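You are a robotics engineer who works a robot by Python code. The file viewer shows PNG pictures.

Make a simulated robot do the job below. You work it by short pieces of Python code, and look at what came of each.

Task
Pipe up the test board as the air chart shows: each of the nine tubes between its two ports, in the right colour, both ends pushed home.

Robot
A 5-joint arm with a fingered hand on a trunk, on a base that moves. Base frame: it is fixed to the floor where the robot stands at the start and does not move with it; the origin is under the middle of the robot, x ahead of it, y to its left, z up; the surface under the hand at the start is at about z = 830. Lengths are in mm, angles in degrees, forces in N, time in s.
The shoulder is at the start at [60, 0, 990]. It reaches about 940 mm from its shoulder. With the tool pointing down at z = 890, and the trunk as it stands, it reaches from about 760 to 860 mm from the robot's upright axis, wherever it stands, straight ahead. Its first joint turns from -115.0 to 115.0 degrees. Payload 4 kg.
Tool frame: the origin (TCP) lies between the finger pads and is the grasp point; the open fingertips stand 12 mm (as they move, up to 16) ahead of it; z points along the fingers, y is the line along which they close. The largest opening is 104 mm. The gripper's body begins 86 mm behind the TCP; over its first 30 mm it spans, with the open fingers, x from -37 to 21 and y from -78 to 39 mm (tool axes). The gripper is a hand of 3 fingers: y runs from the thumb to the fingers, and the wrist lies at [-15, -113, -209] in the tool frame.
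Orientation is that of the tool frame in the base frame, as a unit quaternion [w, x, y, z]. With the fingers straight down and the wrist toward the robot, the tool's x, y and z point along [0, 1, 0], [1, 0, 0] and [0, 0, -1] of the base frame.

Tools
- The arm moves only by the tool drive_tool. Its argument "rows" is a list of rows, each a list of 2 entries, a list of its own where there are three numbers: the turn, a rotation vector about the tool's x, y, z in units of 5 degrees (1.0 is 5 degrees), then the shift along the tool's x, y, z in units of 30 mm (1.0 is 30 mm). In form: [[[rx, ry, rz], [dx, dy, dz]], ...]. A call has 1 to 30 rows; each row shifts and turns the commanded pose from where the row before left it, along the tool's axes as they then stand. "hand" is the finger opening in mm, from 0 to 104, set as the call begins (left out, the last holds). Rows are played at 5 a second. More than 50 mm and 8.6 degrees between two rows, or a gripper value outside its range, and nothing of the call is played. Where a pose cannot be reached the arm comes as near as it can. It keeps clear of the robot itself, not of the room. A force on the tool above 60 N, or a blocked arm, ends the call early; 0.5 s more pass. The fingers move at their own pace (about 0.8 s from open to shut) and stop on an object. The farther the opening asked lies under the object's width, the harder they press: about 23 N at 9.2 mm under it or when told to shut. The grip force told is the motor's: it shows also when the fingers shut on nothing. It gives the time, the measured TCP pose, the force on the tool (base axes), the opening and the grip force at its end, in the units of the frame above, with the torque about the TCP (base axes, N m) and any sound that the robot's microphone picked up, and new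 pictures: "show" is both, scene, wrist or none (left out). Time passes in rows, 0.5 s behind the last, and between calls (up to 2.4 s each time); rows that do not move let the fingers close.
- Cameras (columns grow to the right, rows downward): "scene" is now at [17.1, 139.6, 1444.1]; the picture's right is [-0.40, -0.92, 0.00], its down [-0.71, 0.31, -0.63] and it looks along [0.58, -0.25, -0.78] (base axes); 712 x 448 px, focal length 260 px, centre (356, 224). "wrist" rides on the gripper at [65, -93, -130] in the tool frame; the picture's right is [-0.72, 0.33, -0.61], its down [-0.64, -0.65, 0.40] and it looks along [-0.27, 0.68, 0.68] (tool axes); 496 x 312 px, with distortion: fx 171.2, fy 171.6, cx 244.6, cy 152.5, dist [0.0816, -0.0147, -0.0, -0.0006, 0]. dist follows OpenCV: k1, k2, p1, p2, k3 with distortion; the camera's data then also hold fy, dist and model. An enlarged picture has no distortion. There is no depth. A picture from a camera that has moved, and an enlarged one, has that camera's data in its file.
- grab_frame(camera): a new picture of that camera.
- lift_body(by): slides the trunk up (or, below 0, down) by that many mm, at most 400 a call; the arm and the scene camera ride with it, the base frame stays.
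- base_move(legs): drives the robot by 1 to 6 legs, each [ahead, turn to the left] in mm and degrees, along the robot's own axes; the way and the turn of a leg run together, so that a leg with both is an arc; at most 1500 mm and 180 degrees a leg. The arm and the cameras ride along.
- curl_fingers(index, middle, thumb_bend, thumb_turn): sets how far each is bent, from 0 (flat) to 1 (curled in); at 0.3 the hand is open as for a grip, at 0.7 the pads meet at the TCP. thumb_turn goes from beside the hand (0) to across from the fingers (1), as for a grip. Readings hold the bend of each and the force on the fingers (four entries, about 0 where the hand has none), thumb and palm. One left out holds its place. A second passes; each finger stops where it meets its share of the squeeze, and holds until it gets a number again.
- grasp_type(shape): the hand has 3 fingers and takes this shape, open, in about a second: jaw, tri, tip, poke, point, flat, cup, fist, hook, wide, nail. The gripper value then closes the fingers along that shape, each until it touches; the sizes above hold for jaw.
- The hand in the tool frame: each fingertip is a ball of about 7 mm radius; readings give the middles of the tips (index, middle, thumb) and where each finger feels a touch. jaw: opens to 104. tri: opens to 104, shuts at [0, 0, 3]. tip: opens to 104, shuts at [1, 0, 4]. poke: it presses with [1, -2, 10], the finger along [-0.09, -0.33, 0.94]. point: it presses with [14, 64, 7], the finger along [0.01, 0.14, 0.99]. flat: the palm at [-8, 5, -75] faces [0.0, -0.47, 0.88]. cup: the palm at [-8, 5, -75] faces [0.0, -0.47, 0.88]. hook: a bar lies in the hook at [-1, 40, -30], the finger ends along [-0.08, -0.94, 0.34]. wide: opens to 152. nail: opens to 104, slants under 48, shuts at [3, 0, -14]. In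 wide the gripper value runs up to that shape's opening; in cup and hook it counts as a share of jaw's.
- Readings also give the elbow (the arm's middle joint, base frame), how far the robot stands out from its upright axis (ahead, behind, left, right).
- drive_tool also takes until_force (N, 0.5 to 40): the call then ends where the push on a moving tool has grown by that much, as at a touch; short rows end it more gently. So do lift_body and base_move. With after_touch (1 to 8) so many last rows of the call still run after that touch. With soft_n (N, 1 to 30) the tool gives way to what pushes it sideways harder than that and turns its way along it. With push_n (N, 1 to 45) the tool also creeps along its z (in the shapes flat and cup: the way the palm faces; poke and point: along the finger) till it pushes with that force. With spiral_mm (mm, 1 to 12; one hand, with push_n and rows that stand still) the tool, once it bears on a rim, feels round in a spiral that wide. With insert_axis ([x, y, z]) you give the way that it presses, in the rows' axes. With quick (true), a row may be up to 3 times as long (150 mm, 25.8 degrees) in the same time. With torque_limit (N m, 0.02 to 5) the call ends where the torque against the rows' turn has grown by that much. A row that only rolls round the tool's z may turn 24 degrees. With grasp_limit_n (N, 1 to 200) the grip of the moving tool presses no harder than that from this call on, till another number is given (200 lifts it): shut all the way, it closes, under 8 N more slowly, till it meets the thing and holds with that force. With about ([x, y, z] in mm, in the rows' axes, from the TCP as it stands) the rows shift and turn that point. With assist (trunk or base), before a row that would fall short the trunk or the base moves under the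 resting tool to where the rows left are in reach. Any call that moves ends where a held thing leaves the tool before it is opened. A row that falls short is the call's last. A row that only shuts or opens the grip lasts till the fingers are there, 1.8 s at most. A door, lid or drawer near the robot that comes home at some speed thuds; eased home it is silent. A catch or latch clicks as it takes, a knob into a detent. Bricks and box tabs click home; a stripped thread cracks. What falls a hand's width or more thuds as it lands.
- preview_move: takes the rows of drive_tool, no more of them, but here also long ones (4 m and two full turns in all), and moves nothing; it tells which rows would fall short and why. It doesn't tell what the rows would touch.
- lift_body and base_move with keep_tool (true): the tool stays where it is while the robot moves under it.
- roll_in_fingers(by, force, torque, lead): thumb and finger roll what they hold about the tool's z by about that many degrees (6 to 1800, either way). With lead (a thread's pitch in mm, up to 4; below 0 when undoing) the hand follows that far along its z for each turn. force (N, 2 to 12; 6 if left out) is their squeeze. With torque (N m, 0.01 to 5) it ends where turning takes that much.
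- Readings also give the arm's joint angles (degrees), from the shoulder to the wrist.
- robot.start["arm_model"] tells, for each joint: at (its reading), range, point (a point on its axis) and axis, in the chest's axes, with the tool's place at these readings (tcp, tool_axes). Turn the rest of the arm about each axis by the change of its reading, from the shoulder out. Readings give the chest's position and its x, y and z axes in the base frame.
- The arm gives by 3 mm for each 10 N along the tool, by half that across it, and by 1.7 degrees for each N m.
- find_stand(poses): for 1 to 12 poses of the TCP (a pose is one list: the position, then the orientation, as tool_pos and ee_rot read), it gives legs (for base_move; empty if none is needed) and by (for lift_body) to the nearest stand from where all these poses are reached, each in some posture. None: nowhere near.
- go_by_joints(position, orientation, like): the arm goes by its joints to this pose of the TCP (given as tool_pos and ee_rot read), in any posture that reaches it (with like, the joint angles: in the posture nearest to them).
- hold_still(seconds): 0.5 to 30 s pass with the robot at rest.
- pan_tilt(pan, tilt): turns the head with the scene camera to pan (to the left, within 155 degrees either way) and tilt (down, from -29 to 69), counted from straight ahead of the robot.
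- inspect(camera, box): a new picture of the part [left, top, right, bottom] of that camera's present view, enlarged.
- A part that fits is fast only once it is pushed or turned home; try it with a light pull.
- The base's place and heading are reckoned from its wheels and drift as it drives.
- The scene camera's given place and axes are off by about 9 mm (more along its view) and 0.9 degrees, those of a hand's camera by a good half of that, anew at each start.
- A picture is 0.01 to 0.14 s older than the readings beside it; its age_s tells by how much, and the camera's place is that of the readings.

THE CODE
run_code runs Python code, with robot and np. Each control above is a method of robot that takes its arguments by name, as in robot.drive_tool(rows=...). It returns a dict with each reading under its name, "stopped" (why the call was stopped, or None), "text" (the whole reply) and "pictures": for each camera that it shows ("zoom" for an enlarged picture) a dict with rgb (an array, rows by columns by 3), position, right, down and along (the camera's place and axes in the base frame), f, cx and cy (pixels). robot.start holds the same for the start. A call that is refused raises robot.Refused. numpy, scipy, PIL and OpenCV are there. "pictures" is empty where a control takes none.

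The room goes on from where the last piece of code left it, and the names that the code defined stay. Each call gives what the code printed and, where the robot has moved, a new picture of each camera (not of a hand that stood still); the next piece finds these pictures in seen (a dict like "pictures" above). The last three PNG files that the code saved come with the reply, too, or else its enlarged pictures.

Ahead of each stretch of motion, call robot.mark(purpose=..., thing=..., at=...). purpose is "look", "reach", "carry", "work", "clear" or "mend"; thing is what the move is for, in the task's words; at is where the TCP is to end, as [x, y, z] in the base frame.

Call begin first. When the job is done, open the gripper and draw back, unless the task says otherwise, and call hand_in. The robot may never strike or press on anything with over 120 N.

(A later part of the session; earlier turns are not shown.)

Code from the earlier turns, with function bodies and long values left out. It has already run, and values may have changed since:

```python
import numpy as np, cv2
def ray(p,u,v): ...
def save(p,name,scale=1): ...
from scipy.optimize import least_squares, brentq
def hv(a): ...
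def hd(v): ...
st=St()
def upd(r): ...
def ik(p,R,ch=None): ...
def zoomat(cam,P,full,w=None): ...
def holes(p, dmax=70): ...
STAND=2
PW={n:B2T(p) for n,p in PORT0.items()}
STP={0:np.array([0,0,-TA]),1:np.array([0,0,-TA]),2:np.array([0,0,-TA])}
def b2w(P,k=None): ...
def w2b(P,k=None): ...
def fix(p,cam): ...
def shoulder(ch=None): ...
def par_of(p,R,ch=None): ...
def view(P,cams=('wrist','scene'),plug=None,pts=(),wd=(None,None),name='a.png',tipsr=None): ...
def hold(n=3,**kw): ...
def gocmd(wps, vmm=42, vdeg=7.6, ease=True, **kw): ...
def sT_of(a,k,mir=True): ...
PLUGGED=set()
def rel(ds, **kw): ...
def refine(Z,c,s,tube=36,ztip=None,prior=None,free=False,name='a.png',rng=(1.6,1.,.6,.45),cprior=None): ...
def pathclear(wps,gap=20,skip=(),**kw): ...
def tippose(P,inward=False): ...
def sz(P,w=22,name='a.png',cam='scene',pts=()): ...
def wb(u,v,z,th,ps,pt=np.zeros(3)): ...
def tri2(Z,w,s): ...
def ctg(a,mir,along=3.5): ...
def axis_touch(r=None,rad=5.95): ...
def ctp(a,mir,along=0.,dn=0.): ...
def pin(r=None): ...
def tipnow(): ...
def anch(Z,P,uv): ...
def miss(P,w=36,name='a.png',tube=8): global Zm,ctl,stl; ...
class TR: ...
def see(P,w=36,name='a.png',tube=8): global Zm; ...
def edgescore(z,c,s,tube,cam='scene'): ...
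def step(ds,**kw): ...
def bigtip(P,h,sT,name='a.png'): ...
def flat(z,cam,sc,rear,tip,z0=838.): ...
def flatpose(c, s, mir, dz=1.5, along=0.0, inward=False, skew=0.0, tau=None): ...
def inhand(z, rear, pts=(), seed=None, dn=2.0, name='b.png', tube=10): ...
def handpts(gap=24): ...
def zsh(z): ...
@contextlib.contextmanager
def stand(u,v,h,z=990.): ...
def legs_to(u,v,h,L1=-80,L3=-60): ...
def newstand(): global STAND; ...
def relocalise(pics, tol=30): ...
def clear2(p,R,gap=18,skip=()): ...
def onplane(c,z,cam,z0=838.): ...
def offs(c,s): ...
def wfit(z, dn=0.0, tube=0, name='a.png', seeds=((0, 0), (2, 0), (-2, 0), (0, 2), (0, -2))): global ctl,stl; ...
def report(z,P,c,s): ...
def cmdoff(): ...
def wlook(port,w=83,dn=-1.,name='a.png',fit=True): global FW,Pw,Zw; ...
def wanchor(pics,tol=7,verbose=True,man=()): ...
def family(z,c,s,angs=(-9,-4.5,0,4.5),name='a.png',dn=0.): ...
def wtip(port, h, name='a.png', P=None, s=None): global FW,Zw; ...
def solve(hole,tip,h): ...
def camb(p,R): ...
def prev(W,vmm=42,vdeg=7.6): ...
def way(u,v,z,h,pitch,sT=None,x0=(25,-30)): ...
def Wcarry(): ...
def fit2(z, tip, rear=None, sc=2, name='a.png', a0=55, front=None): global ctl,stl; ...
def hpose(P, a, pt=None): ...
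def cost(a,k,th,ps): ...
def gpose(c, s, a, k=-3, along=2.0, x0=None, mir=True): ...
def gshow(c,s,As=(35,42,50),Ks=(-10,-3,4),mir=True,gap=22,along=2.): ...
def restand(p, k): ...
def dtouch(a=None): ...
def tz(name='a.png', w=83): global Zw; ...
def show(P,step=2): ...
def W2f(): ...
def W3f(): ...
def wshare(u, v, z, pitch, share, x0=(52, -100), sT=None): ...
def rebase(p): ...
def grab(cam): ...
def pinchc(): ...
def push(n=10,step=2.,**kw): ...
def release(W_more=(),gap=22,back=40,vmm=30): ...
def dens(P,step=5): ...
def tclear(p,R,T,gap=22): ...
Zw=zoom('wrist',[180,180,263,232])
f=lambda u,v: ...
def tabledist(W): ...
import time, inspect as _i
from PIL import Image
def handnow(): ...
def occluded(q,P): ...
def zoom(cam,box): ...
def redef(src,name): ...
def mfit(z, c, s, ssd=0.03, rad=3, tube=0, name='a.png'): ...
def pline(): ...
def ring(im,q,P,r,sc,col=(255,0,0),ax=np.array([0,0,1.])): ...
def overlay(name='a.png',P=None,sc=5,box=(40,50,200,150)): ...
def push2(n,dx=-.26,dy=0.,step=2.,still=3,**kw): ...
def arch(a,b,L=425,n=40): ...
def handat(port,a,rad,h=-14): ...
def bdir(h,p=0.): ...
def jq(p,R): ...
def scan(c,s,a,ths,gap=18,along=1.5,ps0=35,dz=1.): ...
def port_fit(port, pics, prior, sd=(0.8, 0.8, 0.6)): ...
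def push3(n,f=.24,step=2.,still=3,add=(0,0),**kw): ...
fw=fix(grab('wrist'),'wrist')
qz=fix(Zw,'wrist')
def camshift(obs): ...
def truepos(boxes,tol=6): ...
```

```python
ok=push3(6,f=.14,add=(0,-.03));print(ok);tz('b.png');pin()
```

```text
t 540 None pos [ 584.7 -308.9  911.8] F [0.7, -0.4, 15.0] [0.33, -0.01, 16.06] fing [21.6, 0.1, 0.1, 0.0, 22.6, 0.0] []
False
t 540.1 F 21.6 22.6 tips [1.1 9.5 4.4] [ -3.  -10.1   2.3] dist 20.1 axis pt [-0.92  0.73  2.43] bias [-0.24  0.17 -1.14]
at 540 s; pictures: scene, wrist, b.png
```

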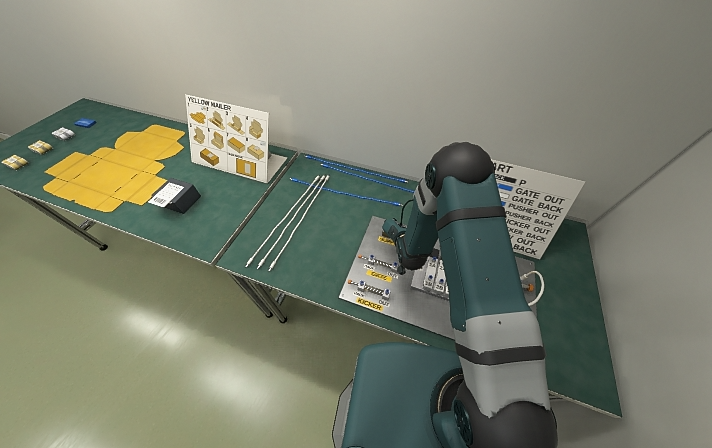

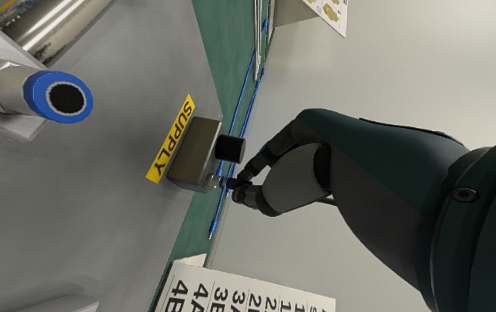

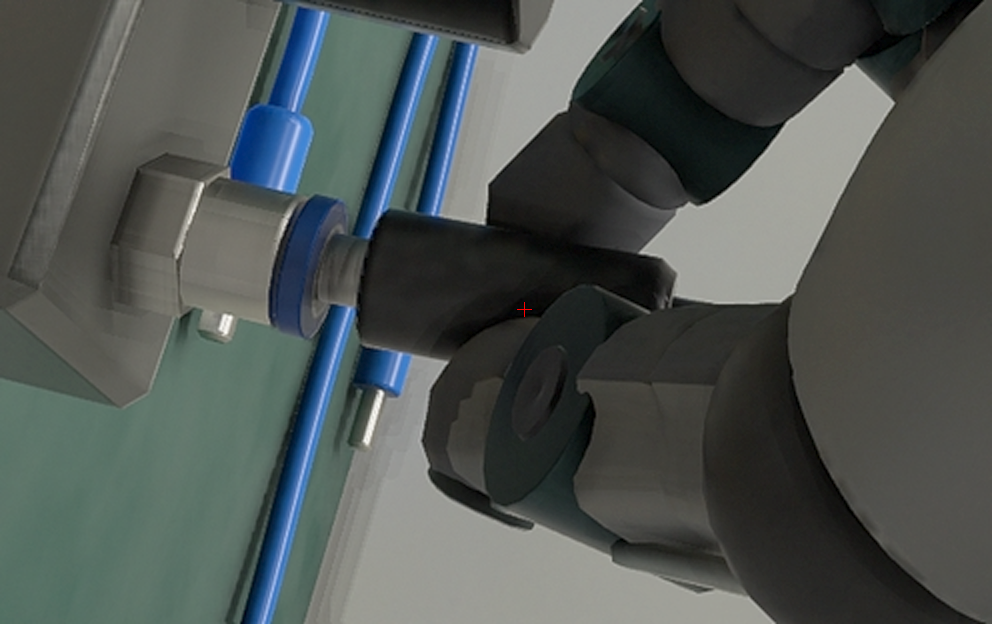

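```python
ok=push3(3,f=.1);print(ok);tz('b.png');pin()
```

```text
t 541 None pos [ 583.7 -309.   905.8] F [-1.6, 0.8, 16.8] [-0.89, 0.94, 15.86] fing [21.4, 0.0, 0.0, 0.0, 22.4, 0.0] ['heard: snap']
True
t 541.4 F 21.4 22.4 tips [ 1.2 10.2  4.6] [-4.  -9.1  2.3] dist 20.1 axis pt [-1.89  1.49  1.73] bias [-0.88  0.38 -2.05]
at 541 s; pictures: scene, wrist, b.png
```

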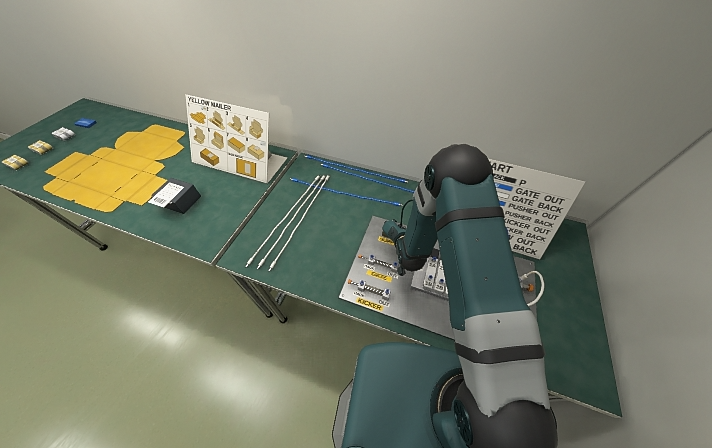

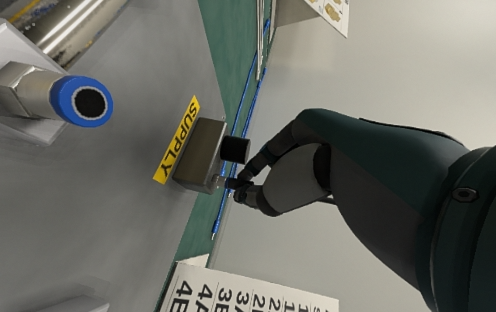

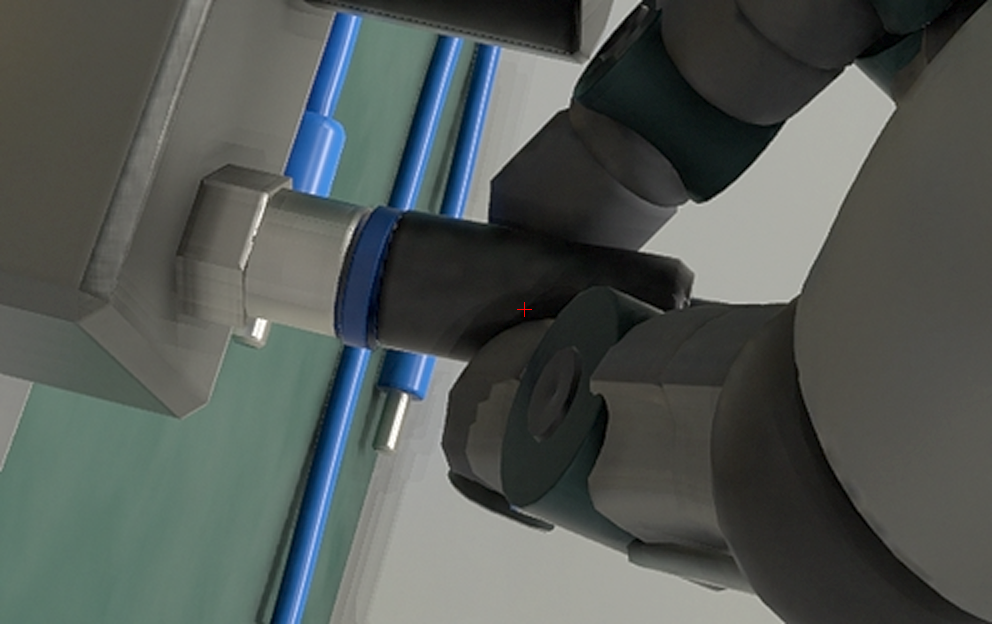

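```python
def pull(d=15.):
    er=hv(hd(st.p-shoulder()));r=rel([.08*er*d/5+[0,0,d/5]]*5+[[0,0,0]]*3);tz('b.png');return r['mean force'][2]
f=pull();PLUGGED.add('SUP')
def leave(Wm,gap=20,skip=(),vmm=38,up=(8,22),back=(20,38),T=()):
    th,ps=par_of(st.p,st.R);W0=[np.r_[st.p-st.R[:,2]*b+[0,0,u_],th,ps] for b,u_ in zip(back,up)]
    st.cmd=None;P=pathclear(W0+Wm,gap,skip=skip,vmm=vmm)
    for t in T: print([tclear(a,b,t,gap)[0] for a,b in P])
    if not all(ik(*a)[2] for a in P): print('NOT REACHABLE');return
    rel([[0,0,-2],[0,0,0]],hand=gap,grasp_limit_n=11);return gocmd(W0+Wm,vmm=vmm)
if f<-3:
    Wm=[wb(620,-200,985,38,-35),wb(700,-190,945,50,-8)]
    robot.mark(purpose='clear',thing='black tube end in SUPPLY',at=Wm[-1][:3].tolist())
    r=leave(Wm,gap=19,skip=('SUP',))
    fw=grab('wrist');save(zoomat('wrist',w2b(np.array([775,-238,838.])),fix(fw,'wrist'),124),'a.png',2)
```

```text
t 543 None pos [ 584.8 -307.9  912. ] F [-1.9, -1.5, -4.2] [-0.97, -1.35, -4.04] fing [21.5, 0.0, 0.1, 0.1, 23.1, 0.1] []
n 11 all ok True qmin [-23.  45.   0.  84.   0. -61. -61.] qmax [-18.  58.   0. 127.   0.  -2.  -8.]
[20.7, 54.0, 65.1, 68.7, 71.9, 73.7, 71.3, 67.3, 65.8, 68.2, 70.7]
t 544 None pos [ 585.5 -307.1  913.4] F [0.3, -0.9, -0.5] None fing [0.0, 0.0, 0.0, 0.1, 0.0, 0.1] []
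t 547 stop None pos [ 681.9 -219.1  943.6] err [-2.09 -0.15 -1.4 ] rot err 0.1 F [0.2, -0.8, -0.3] gap 20.8 grip 0.1
at 547 s; pictures: scene, wrist, b.png, a.png
```

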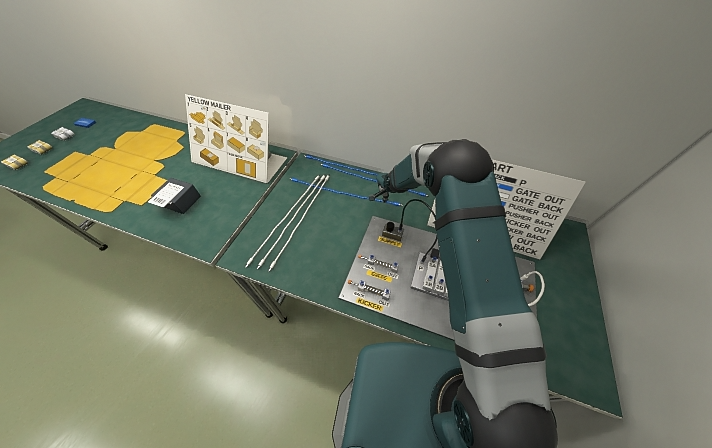

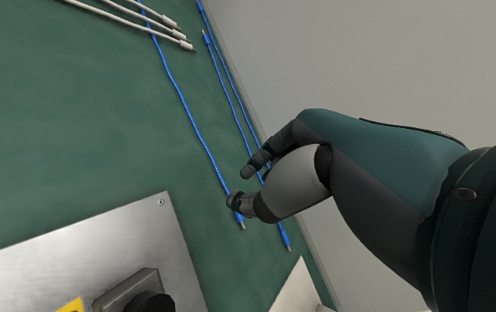

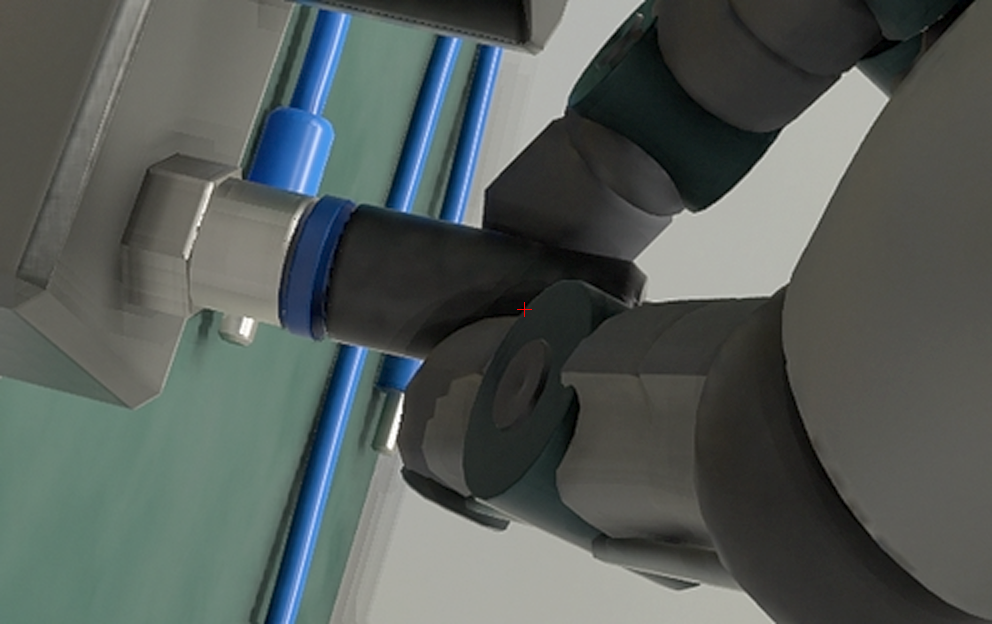

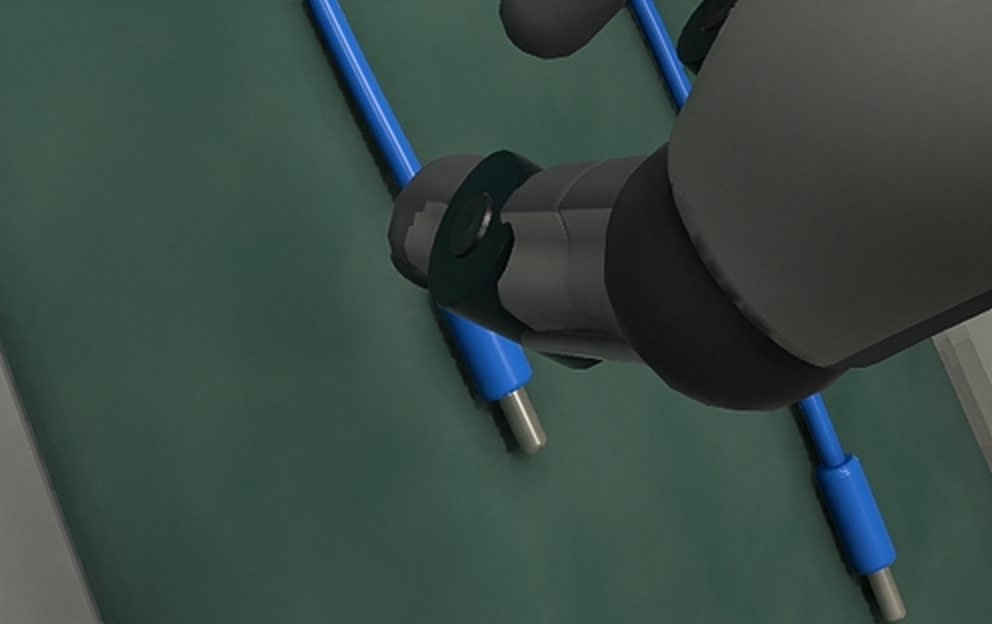

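```python
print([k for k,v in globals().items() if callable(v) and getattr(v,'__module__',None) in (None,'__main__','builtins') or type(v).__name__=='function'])
Z=view(w2b(np.array([775,-238,838.])),wd=(83,70))
q=fix(Z['wrist'],'wrist');print(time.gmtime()[3:5])
```

```text
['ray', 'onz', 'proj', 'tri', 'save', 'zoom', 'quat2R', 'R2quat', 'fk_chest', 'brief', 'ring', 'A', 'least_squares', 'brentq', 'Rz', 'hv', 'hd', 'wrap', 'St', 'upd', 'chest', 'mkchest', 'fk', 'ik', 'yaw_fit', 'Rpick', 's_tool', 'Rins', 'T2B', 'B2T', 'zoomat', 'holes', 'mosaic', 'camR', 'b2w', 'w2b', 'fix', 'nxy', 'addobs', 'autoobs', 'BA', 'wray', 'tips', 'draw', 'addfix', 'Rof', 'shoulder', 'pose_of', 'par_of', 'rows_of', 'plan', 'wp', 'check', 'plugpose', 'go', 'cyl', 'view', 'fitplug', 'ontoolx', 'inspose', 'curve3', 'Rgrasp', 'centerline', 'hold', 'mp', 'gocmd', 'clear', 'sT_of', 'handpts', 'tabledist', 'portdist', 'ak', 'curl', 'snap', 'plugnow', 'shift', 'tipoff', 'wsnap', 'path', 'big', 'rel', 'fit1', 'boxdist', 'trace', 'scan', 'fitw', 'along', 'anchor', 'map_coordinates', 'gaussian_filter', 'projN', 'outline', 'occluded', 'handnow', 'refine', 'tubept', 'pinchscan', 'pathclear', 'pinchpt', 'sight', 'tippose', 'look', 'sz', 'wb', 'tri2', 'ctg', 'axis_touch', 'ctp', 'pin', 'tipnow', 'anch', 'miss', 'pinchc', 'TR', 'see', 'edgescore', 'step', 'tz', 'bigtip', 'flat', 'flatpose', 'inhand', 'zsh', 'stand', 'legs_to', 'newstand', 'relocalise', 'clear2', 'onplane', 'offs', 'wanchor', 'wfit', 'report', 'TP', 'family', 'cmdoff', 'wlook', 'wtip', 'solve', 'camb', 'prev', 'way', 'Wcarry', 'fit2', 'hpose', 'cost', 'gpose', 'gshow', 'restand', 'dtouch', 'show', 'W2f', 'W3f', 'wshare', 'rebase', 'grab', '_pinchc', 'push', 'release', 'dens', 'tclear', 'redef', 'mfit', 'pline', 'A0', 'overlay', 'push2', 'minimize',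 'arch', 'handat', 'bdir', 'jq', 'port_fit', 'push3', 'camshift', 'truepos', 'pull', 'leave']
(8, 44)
at 547 s; pictures: a.png
```

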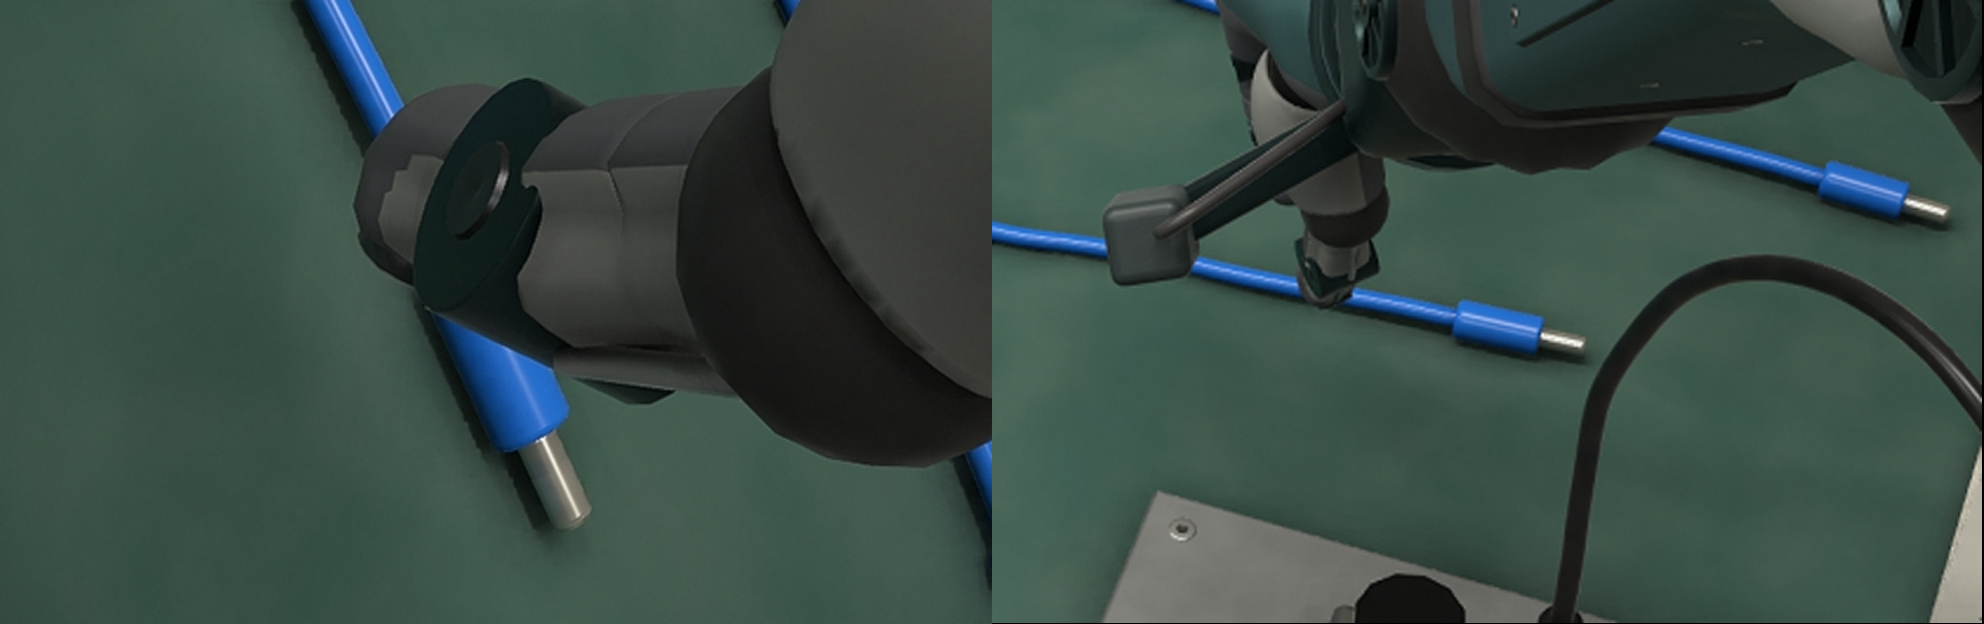

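```python
c,s=flat(Z['scene'],'scene',1.39,(1457-992,319),(1585-992,347));c,s,kv=refine(Z,c,s,ztip=831.5,tube=30,name='b.png');print(b2w(c),hd(s)+STP[STAND][2])
p,R,tau,sk=flatpose(c,s,False,dz=0.);print(tau,sk,par_of(p,R),jq(p,R))
p,R,tau,sk=flatpose(c,s,False,dz=0.,tau=0.);print(tau,sk,par_of(p,R),jq(p,R))
r=upd(robot.grasp_type(shape='nail'));print(r['fingertips'],r['finger_gap'])
```

```text
len 39.1 board [ 772.17 -240.4   838.  ] hd base -91 rel radial -108 dist 725
cost 35 n [30, 56] c [ 747.79 -274.42  842.35] hd -78 pitch -19 sd [0.9  0.14 1.04] [1.6 1.5] 
[ 767.91 -240.36  842.35] -73.36909581996088
-4.560175888412958 0.0 (np.float64(50.101924562053966), np.float64(7.196531215225297)) (True, [-11, 78, 62, 0, 7])
0.0 5.827096717551375 (np.float64(50.14275364784453), np.float64(0.08163255867686539)) (True, [-12, 78, 62, 1, 0])
[[-0.9, 58.1, 1.6], [-7.7, -4.0, -47.5], [0.3, -58.1, 2.0]] 92.2
at 548 s; pictures: scene, wrist, b.png
```

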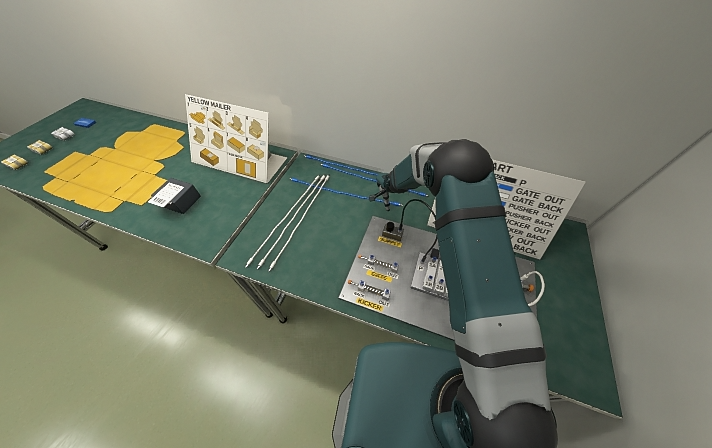

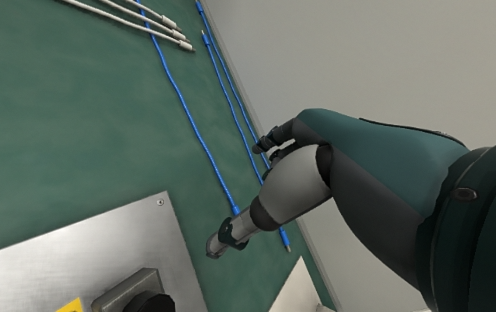

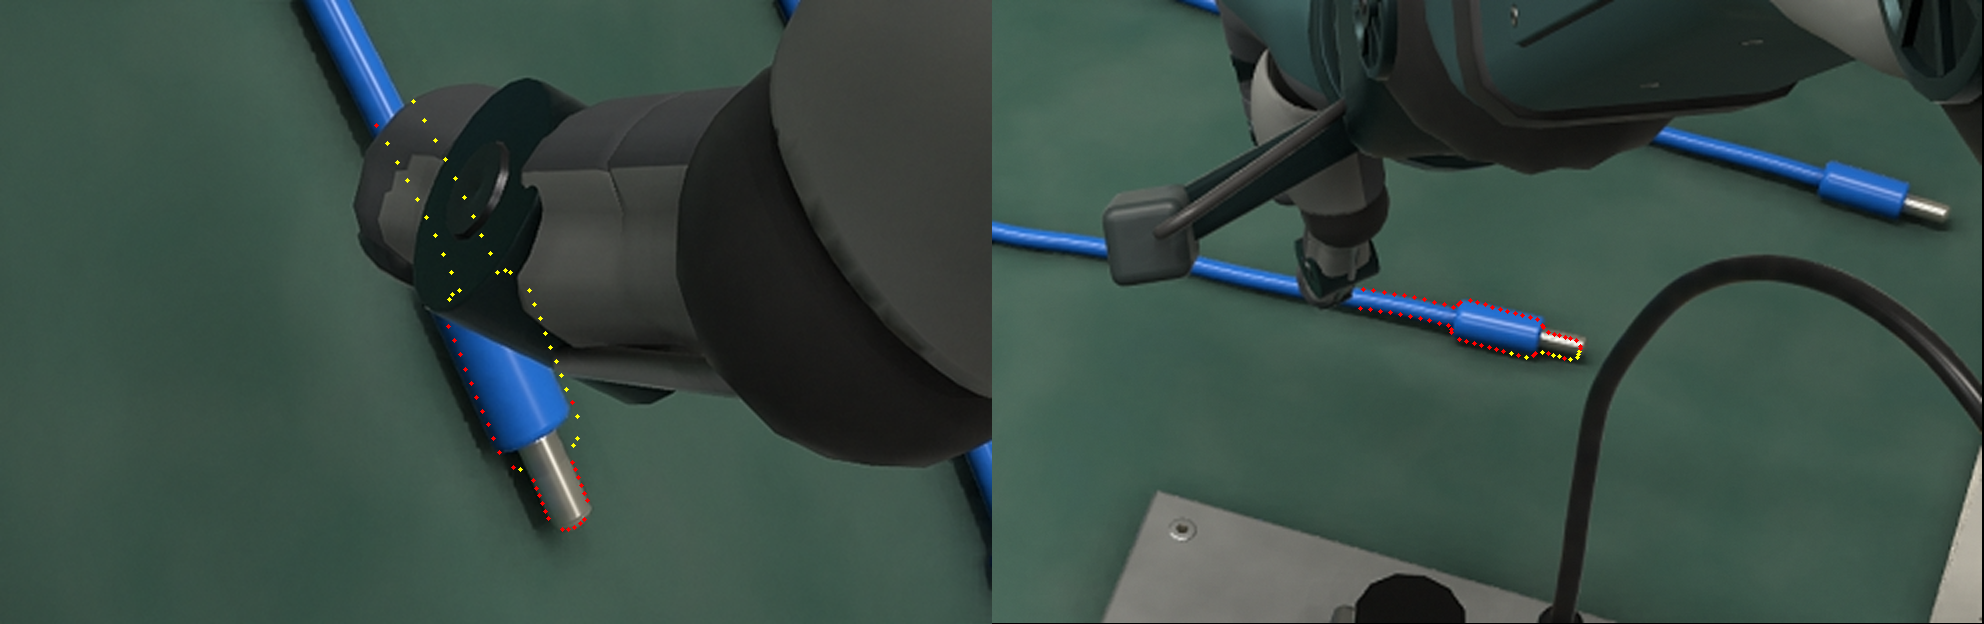

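```python
c,s=flat(Z['scene'],'scene',1.39,(1457-992,319),(1585-992,347))
p,R,tau,sk=flatpose(c,s,False,dz=0.,tau=-9.);x=np.array(par_of(p,R));print(tau,sk,x,jq(p,R))
robot.mark(purpose='reach',thing='right end of the nearest blue tube',at=p.tolist())
r=gocmd([np.r_[p+[-18,8,55],x],np.r_[p+[0,0,22],x]],hand=24);print(r['fingertips'])
Z=view(c,plug=(c,s),wd=(110,60))
```

```text
len 39.1 board [ 772.17 -240.4   838.  ] hd base -91 rel radial -108 dist 725
-9.0 7.127165283477812 [49.65 14.05] (True, [-11, 79, 61, -1, 14])
t 550 stop None pos [ 751.6 -278.7  861.8] err [-1.06 -2.8  -1.59] rot err 0.1 F [0.4, 0.2, -0.1] gap 24.3 grip 0.0
[[3.1, 17.0, -13.9], [-9.1, -3.8, -47.9], [1.8, -20.4, -15.8]]
at 550 s; pictures: scene, wrist, a.png
```

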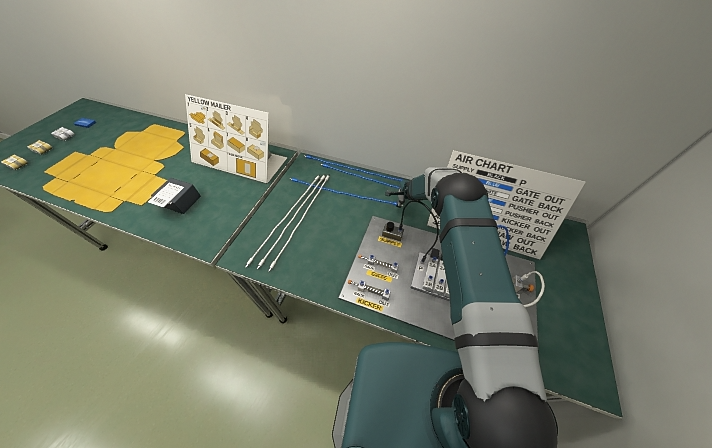

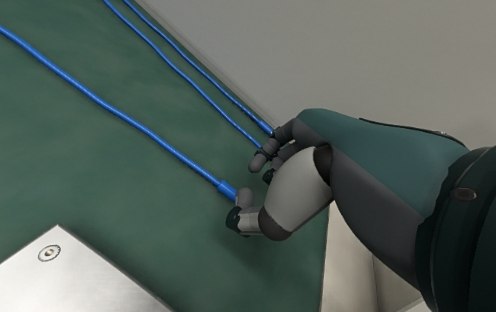

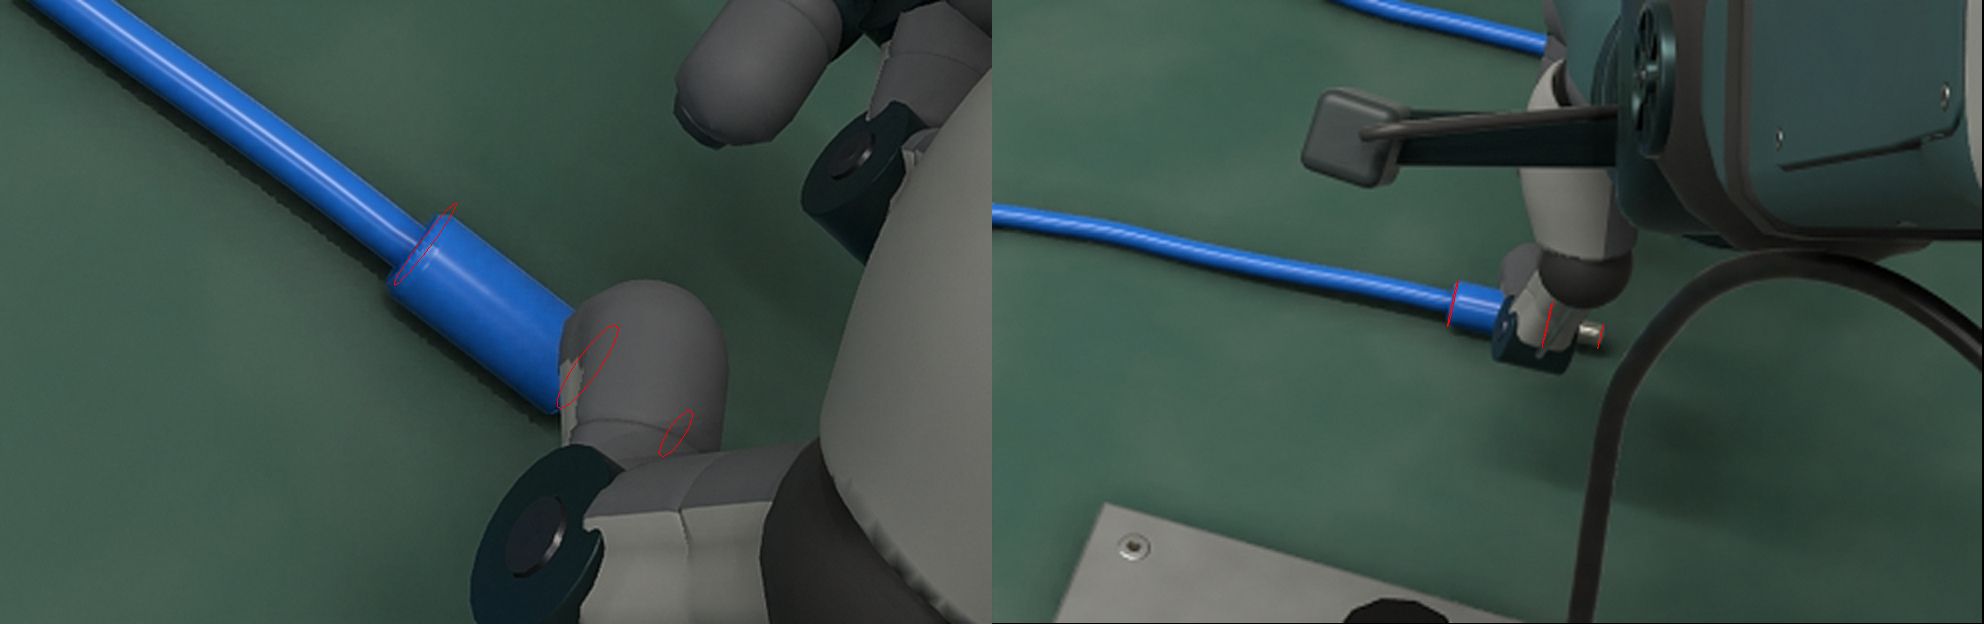

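```python
F=np.array(r['fingertips']);mid=(F[0]+F[2])/2;tgt=c+[-.7,0,0]-st.R@mid;d=tgt-st.p;print(d)
r=gocmd([np.r_[st.cmd[0]+[d[0],d[1],d[2]+9],x]],vmm=16)
r=rel([[0,0,-2.]]*7,until_force=2.5);print(r['fingertips'],r.get('touch'),st.p+st.R@mid-c)
Z=view(c,plug=(c,s),wd=(110,60))
```

```text
[  2.07   3.97 -38.77]
t 551 stop None pos [ 754.1 -274.2  833.5] err [-0.63 -2.27 -0.12] rot err 0.1 F [0.3, -0.3, 1.1] gap 22.3 grip 0.0
t 553 stopped in row 7: the force on the tool changed by as much as was asked; the commanded pose now lies on the row's line, as far along as the tool got pos [ 753.8 -274.7  824.8] F [0.9, -0.3, 0.2] None fing [0.0, 0.0, 0.1, 0.0, 0.2, 0.1] []
[[2.2, 18.9, -12.9], [-9.0, -4.1, -46.5], [2.0, -19.7, -15.0]] None [-0.57  0.03  1.77]
at 553 s; pictures: scene, wrist, a.png
```

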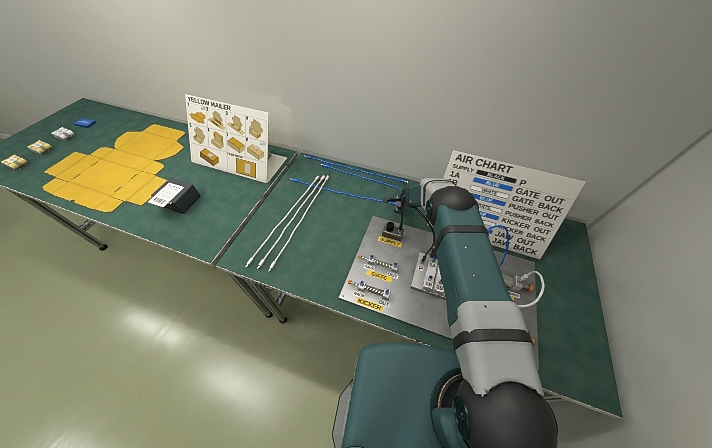

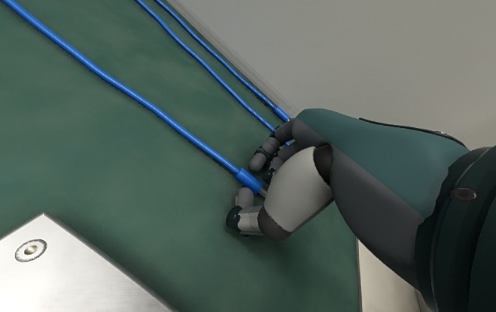

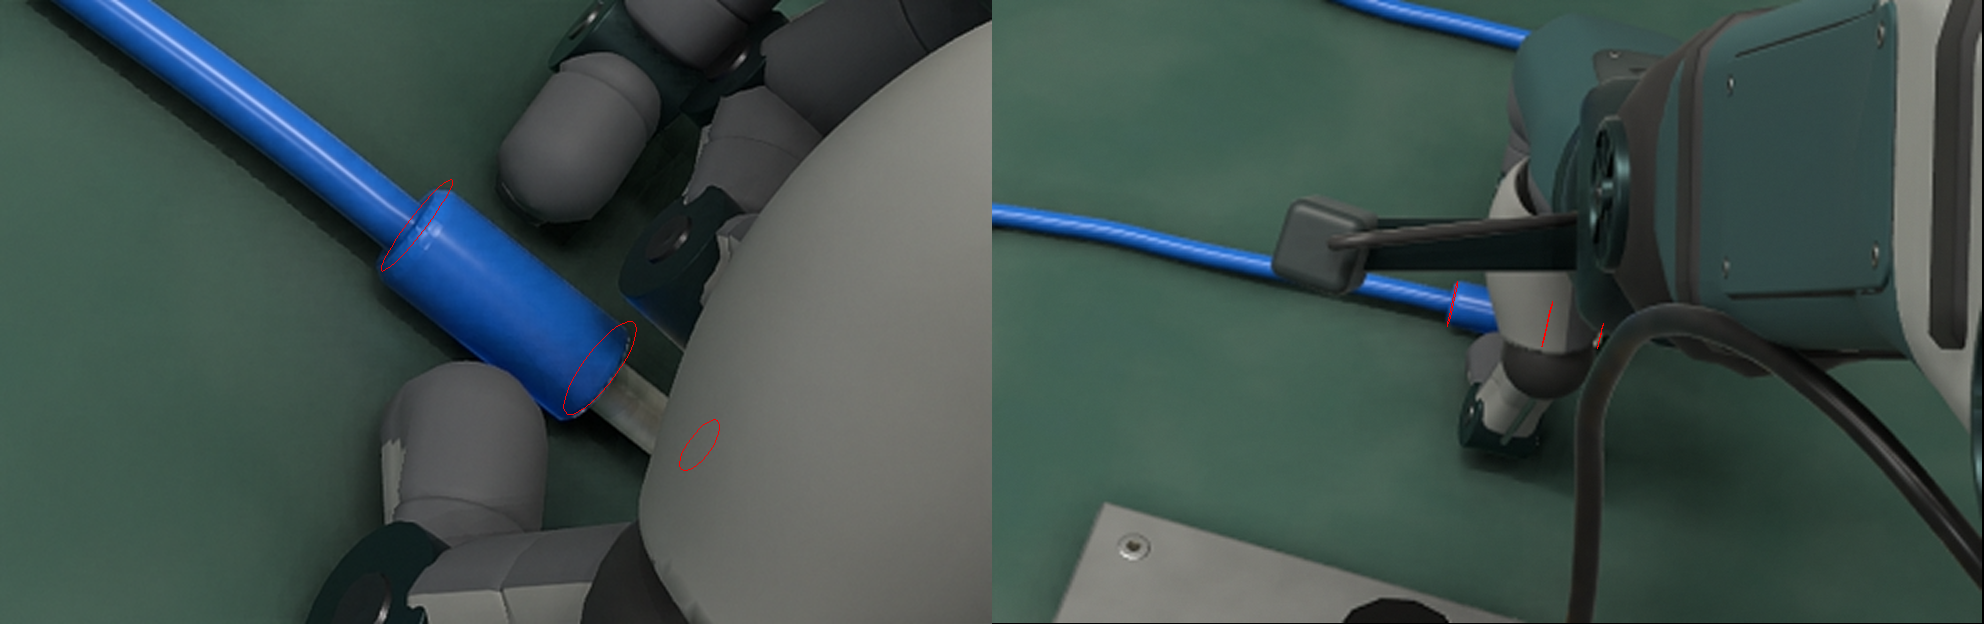

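```python
r=hold(5,hand=0,grasp_limit_n=5,push_n=3);st.cmd=None;print(st.p,r['text'][:400])
r=rel([[0,0,4],[0,0,6],[0,0,6]]);print(r['fingertips'],r.get('touch'),r['finger_gap'])
Z=view(st.p+st.R@mid,wd=(83,60))
```

```text
t 556 None gap 6.8 grip 5.2 [4.6, 0.0, 0.0, 0.1, 7.1, 0.0] [[4.2, 9.2, -12.8], [-8.9, -3.7, -57.0], [2.7, -13.2, -14.6]] [[3.2, 4.1, -13.0], None, [1.4, -9.7, -12.2]] [-0.95, -0.14, 3.14]
[ 753.8 -273.4  822.7] clock: 556.0
tool_pos: [753.8, -273.4, 822.7]
ee_rot: [-0.042, 0.679, 0.729, 0.069]
wrist_force: [-1.3, -0.4, 4.7]
mean force: [-0.95, -0.14, 3.14]
ft_torque: [-0.01, 0.03, 0.0]
finger_gap: 6.8
grip_force: 5.2
shape: nail
bend: [0.75, 0.99, 0.5, 1.0]
finger forces: [4.6, 0.0, 0.0, 0.1, 7.1, 0.0]
fingertips: [[4.2, 9.2, -12.8], [-8.9, -3.7, -57.0], [2.7, -13.2, -14.6]]
touch: [[3.2, 4.1, -13.0], -,
t 557 None pos [ 754.8 -273.2  835.6] F [0.2, 0.1, -0.4] None fing [3.8, 0.1, 0.0, 0.0, 3.9, 0.0] []
[[2.7, 9.0, -14.4], [-8.9, -3.7, -57.0], [2.7, -13.2, -14.6]] [[3.0, 4.3, -13.1], None, [2.1, -7.1, -13.0]] 6.0
at 557 s; pictures: scene, wrist, a.png
```

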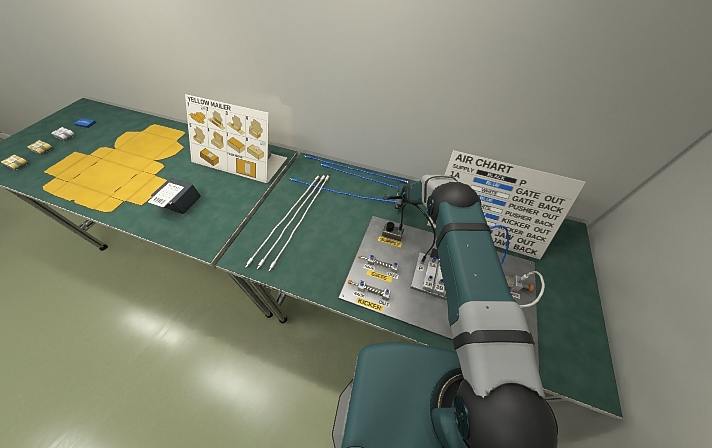

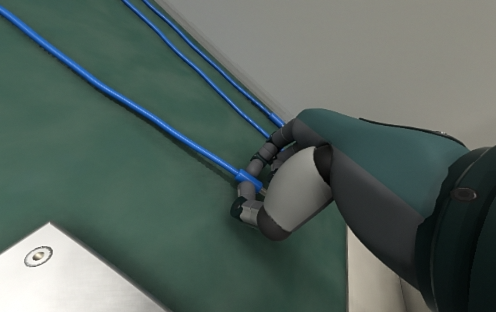

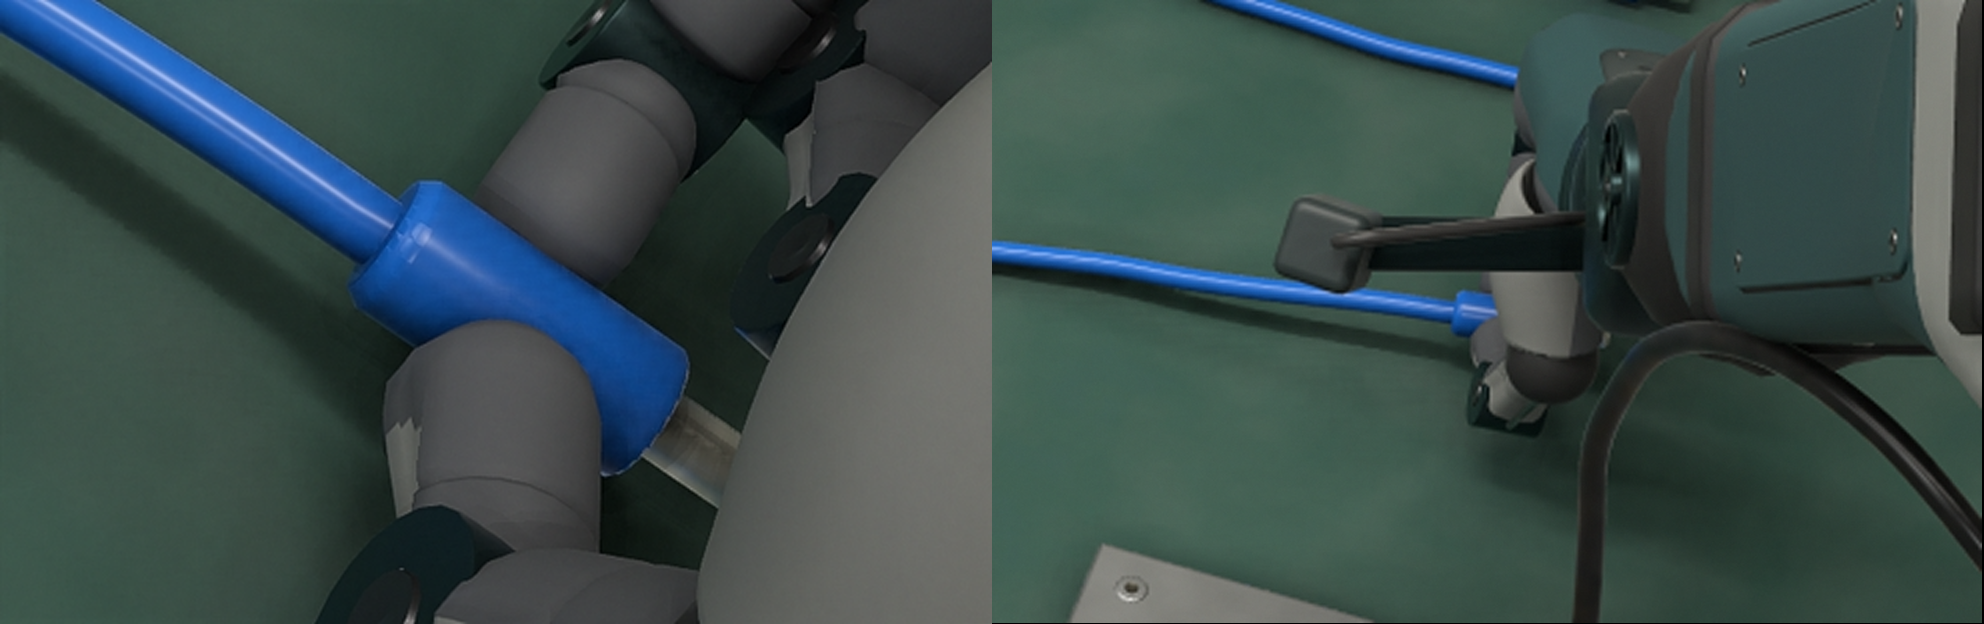

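```python
NM=mid.copy()
W=[wb(762,-215,900,52,10),wb(725,-130,1010,56,2),wb(660,-60,1120,60,-4)]
P=pathclear(W,12,vmm=36)
robot.mark(purpose='carry',thing='blue tube out from under the white ones',at=W[-1][:3].tolist())
r=gocmd(W,vmm=36,grasp_limit_n=8);print(r['finger forces'],r['fingertips'],r.get('touch'))
save(zoom('scene',[250,130,430,243]),'a.png',2);save(zoom('wrist',[200,150,310,219]),'b.png',2)
```

```text
n 12 all ok True qmin [-29.  51.   0.  61.   0.   1.  -4.] qmax [-12.  77.   0.  66.   0.  38.  13.]
[7.8, 39.2, 68.9, 95.9, 121.0, 143.6, 165.2, 188.4, 212.9, 238.5, 258.3, 267.7]
t 560 stop None pos [ 653.5  -86.4 1120.4] err [-0.69 -0.16  0.4 ] rot err 0.1 F [-0.5, 0.3, -0.5] gap 4.6 grip 8.1
[7.6, 0.0, 0.0, 0.1, 7.2, 0.0] [[3.8, 8.1, -12.9], [-9.4, -2.5, -58.8], [1.8, -12.7, -15.7]] [[3.6, 2.8, -10.6], None, [0.9, -7.7, -14.0]]
at 560 s; pictures: scene, wrist, a.png, b.png
```

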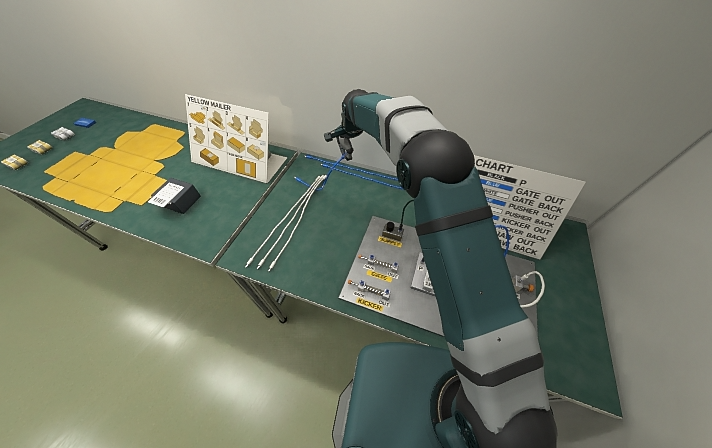

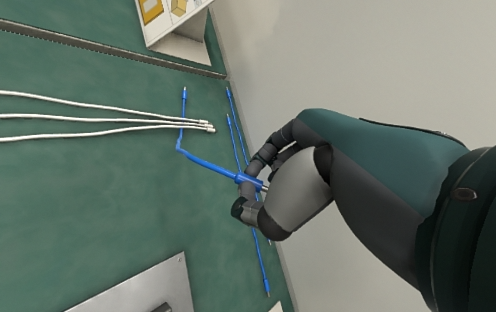

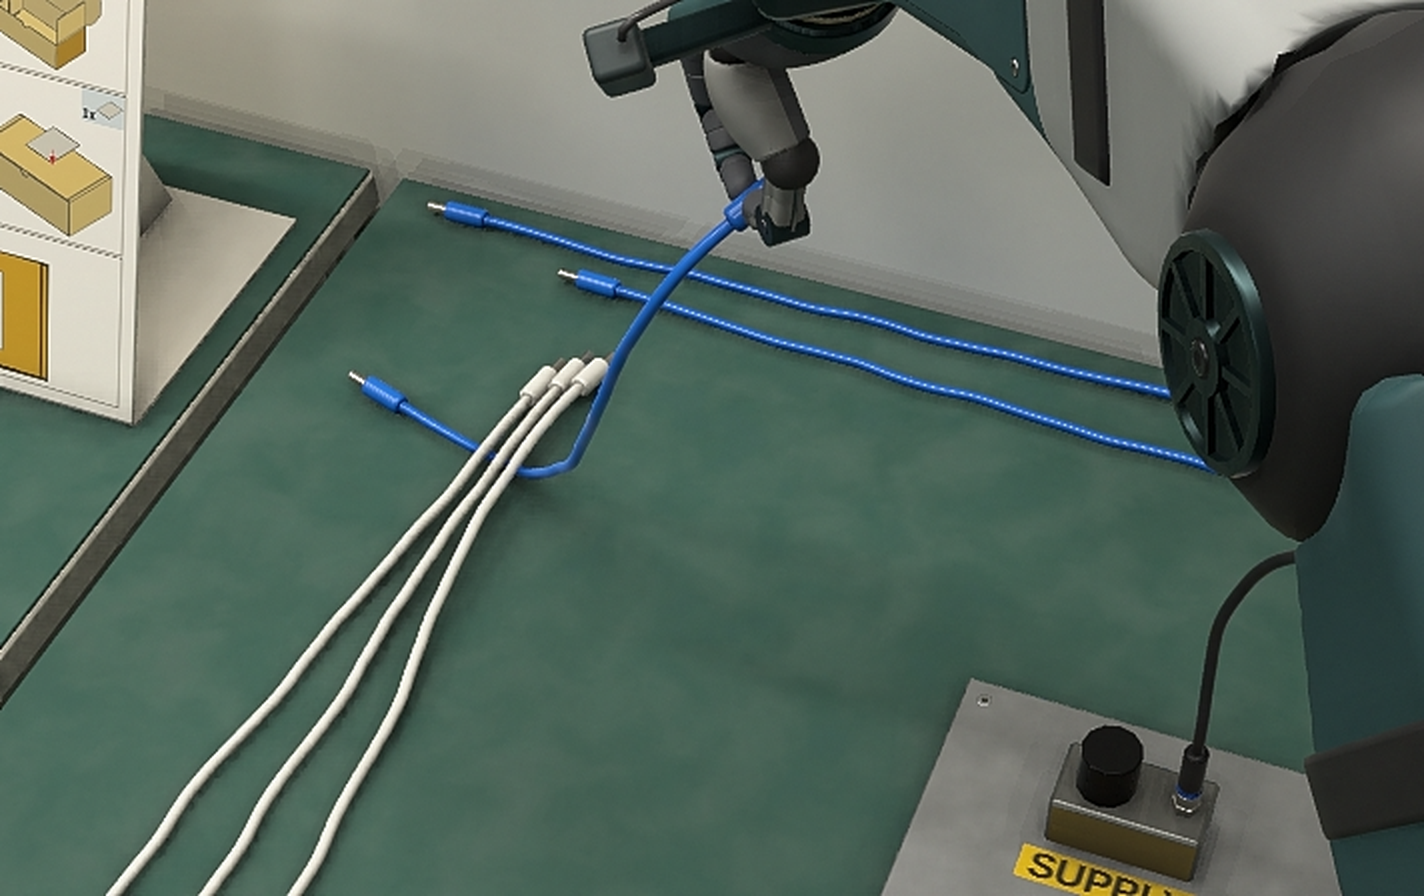

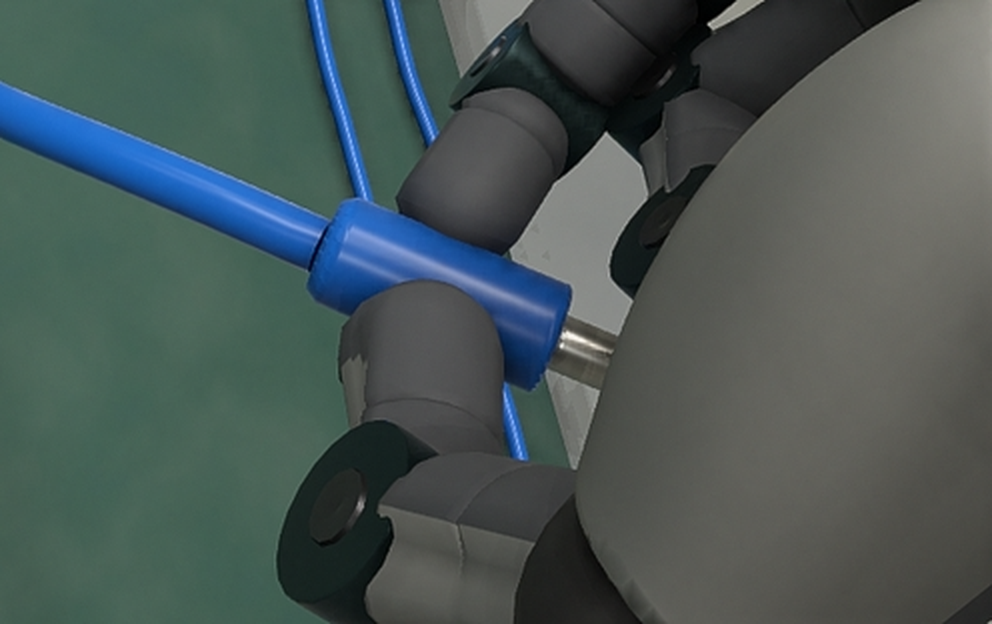

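```python
W=[wb(668,-45,1200,54,-14),wb(660,-35,1275,48,-24)]
P=pathclear(W,12,vmm=26)
robot.mark(purpose='carry',thing='blue tube out from under the white ones',at=W[-1][:3].tolist())
r=gocmd(W,vmm=26);print(r['finger forces'],r['fingertips'],r.get('touch'))
save(zoom('scene',[240,100,440,226]),'a.png',2);save(zoom('wrist',[200,150,310,219]),'b.png',2)
```

```text
n 8 all ok True qmin [-31.  40.   0.  58.   0.  38. -24.] qmax [-29.  51.   0.  60.   0.  40.  -6.]
[279.0, 300.0, 321.2, 342.5, 363.9, 375.9, 384.7, 389.0]
t 562 stop None pos [ 656.  -60. 1276.] err [-0.13  1.31  1.  ] rot err 0.2 F [-0.3, 0.2, 1.0] gap 4.8 grip 7.4
[7.6, 0.0, 0.1, 0.0, 7.4, 0.0] [[3.8, 8.1, -12.9], [-9.4, -2.5, -58.8], [1.8, -12.7, -15.7]] [[2.0, 2.8, -9.9], None, [1.5, -8.0, -13.7]]
at 563 s; pictures: scene, wrist, a.png, b.png
```

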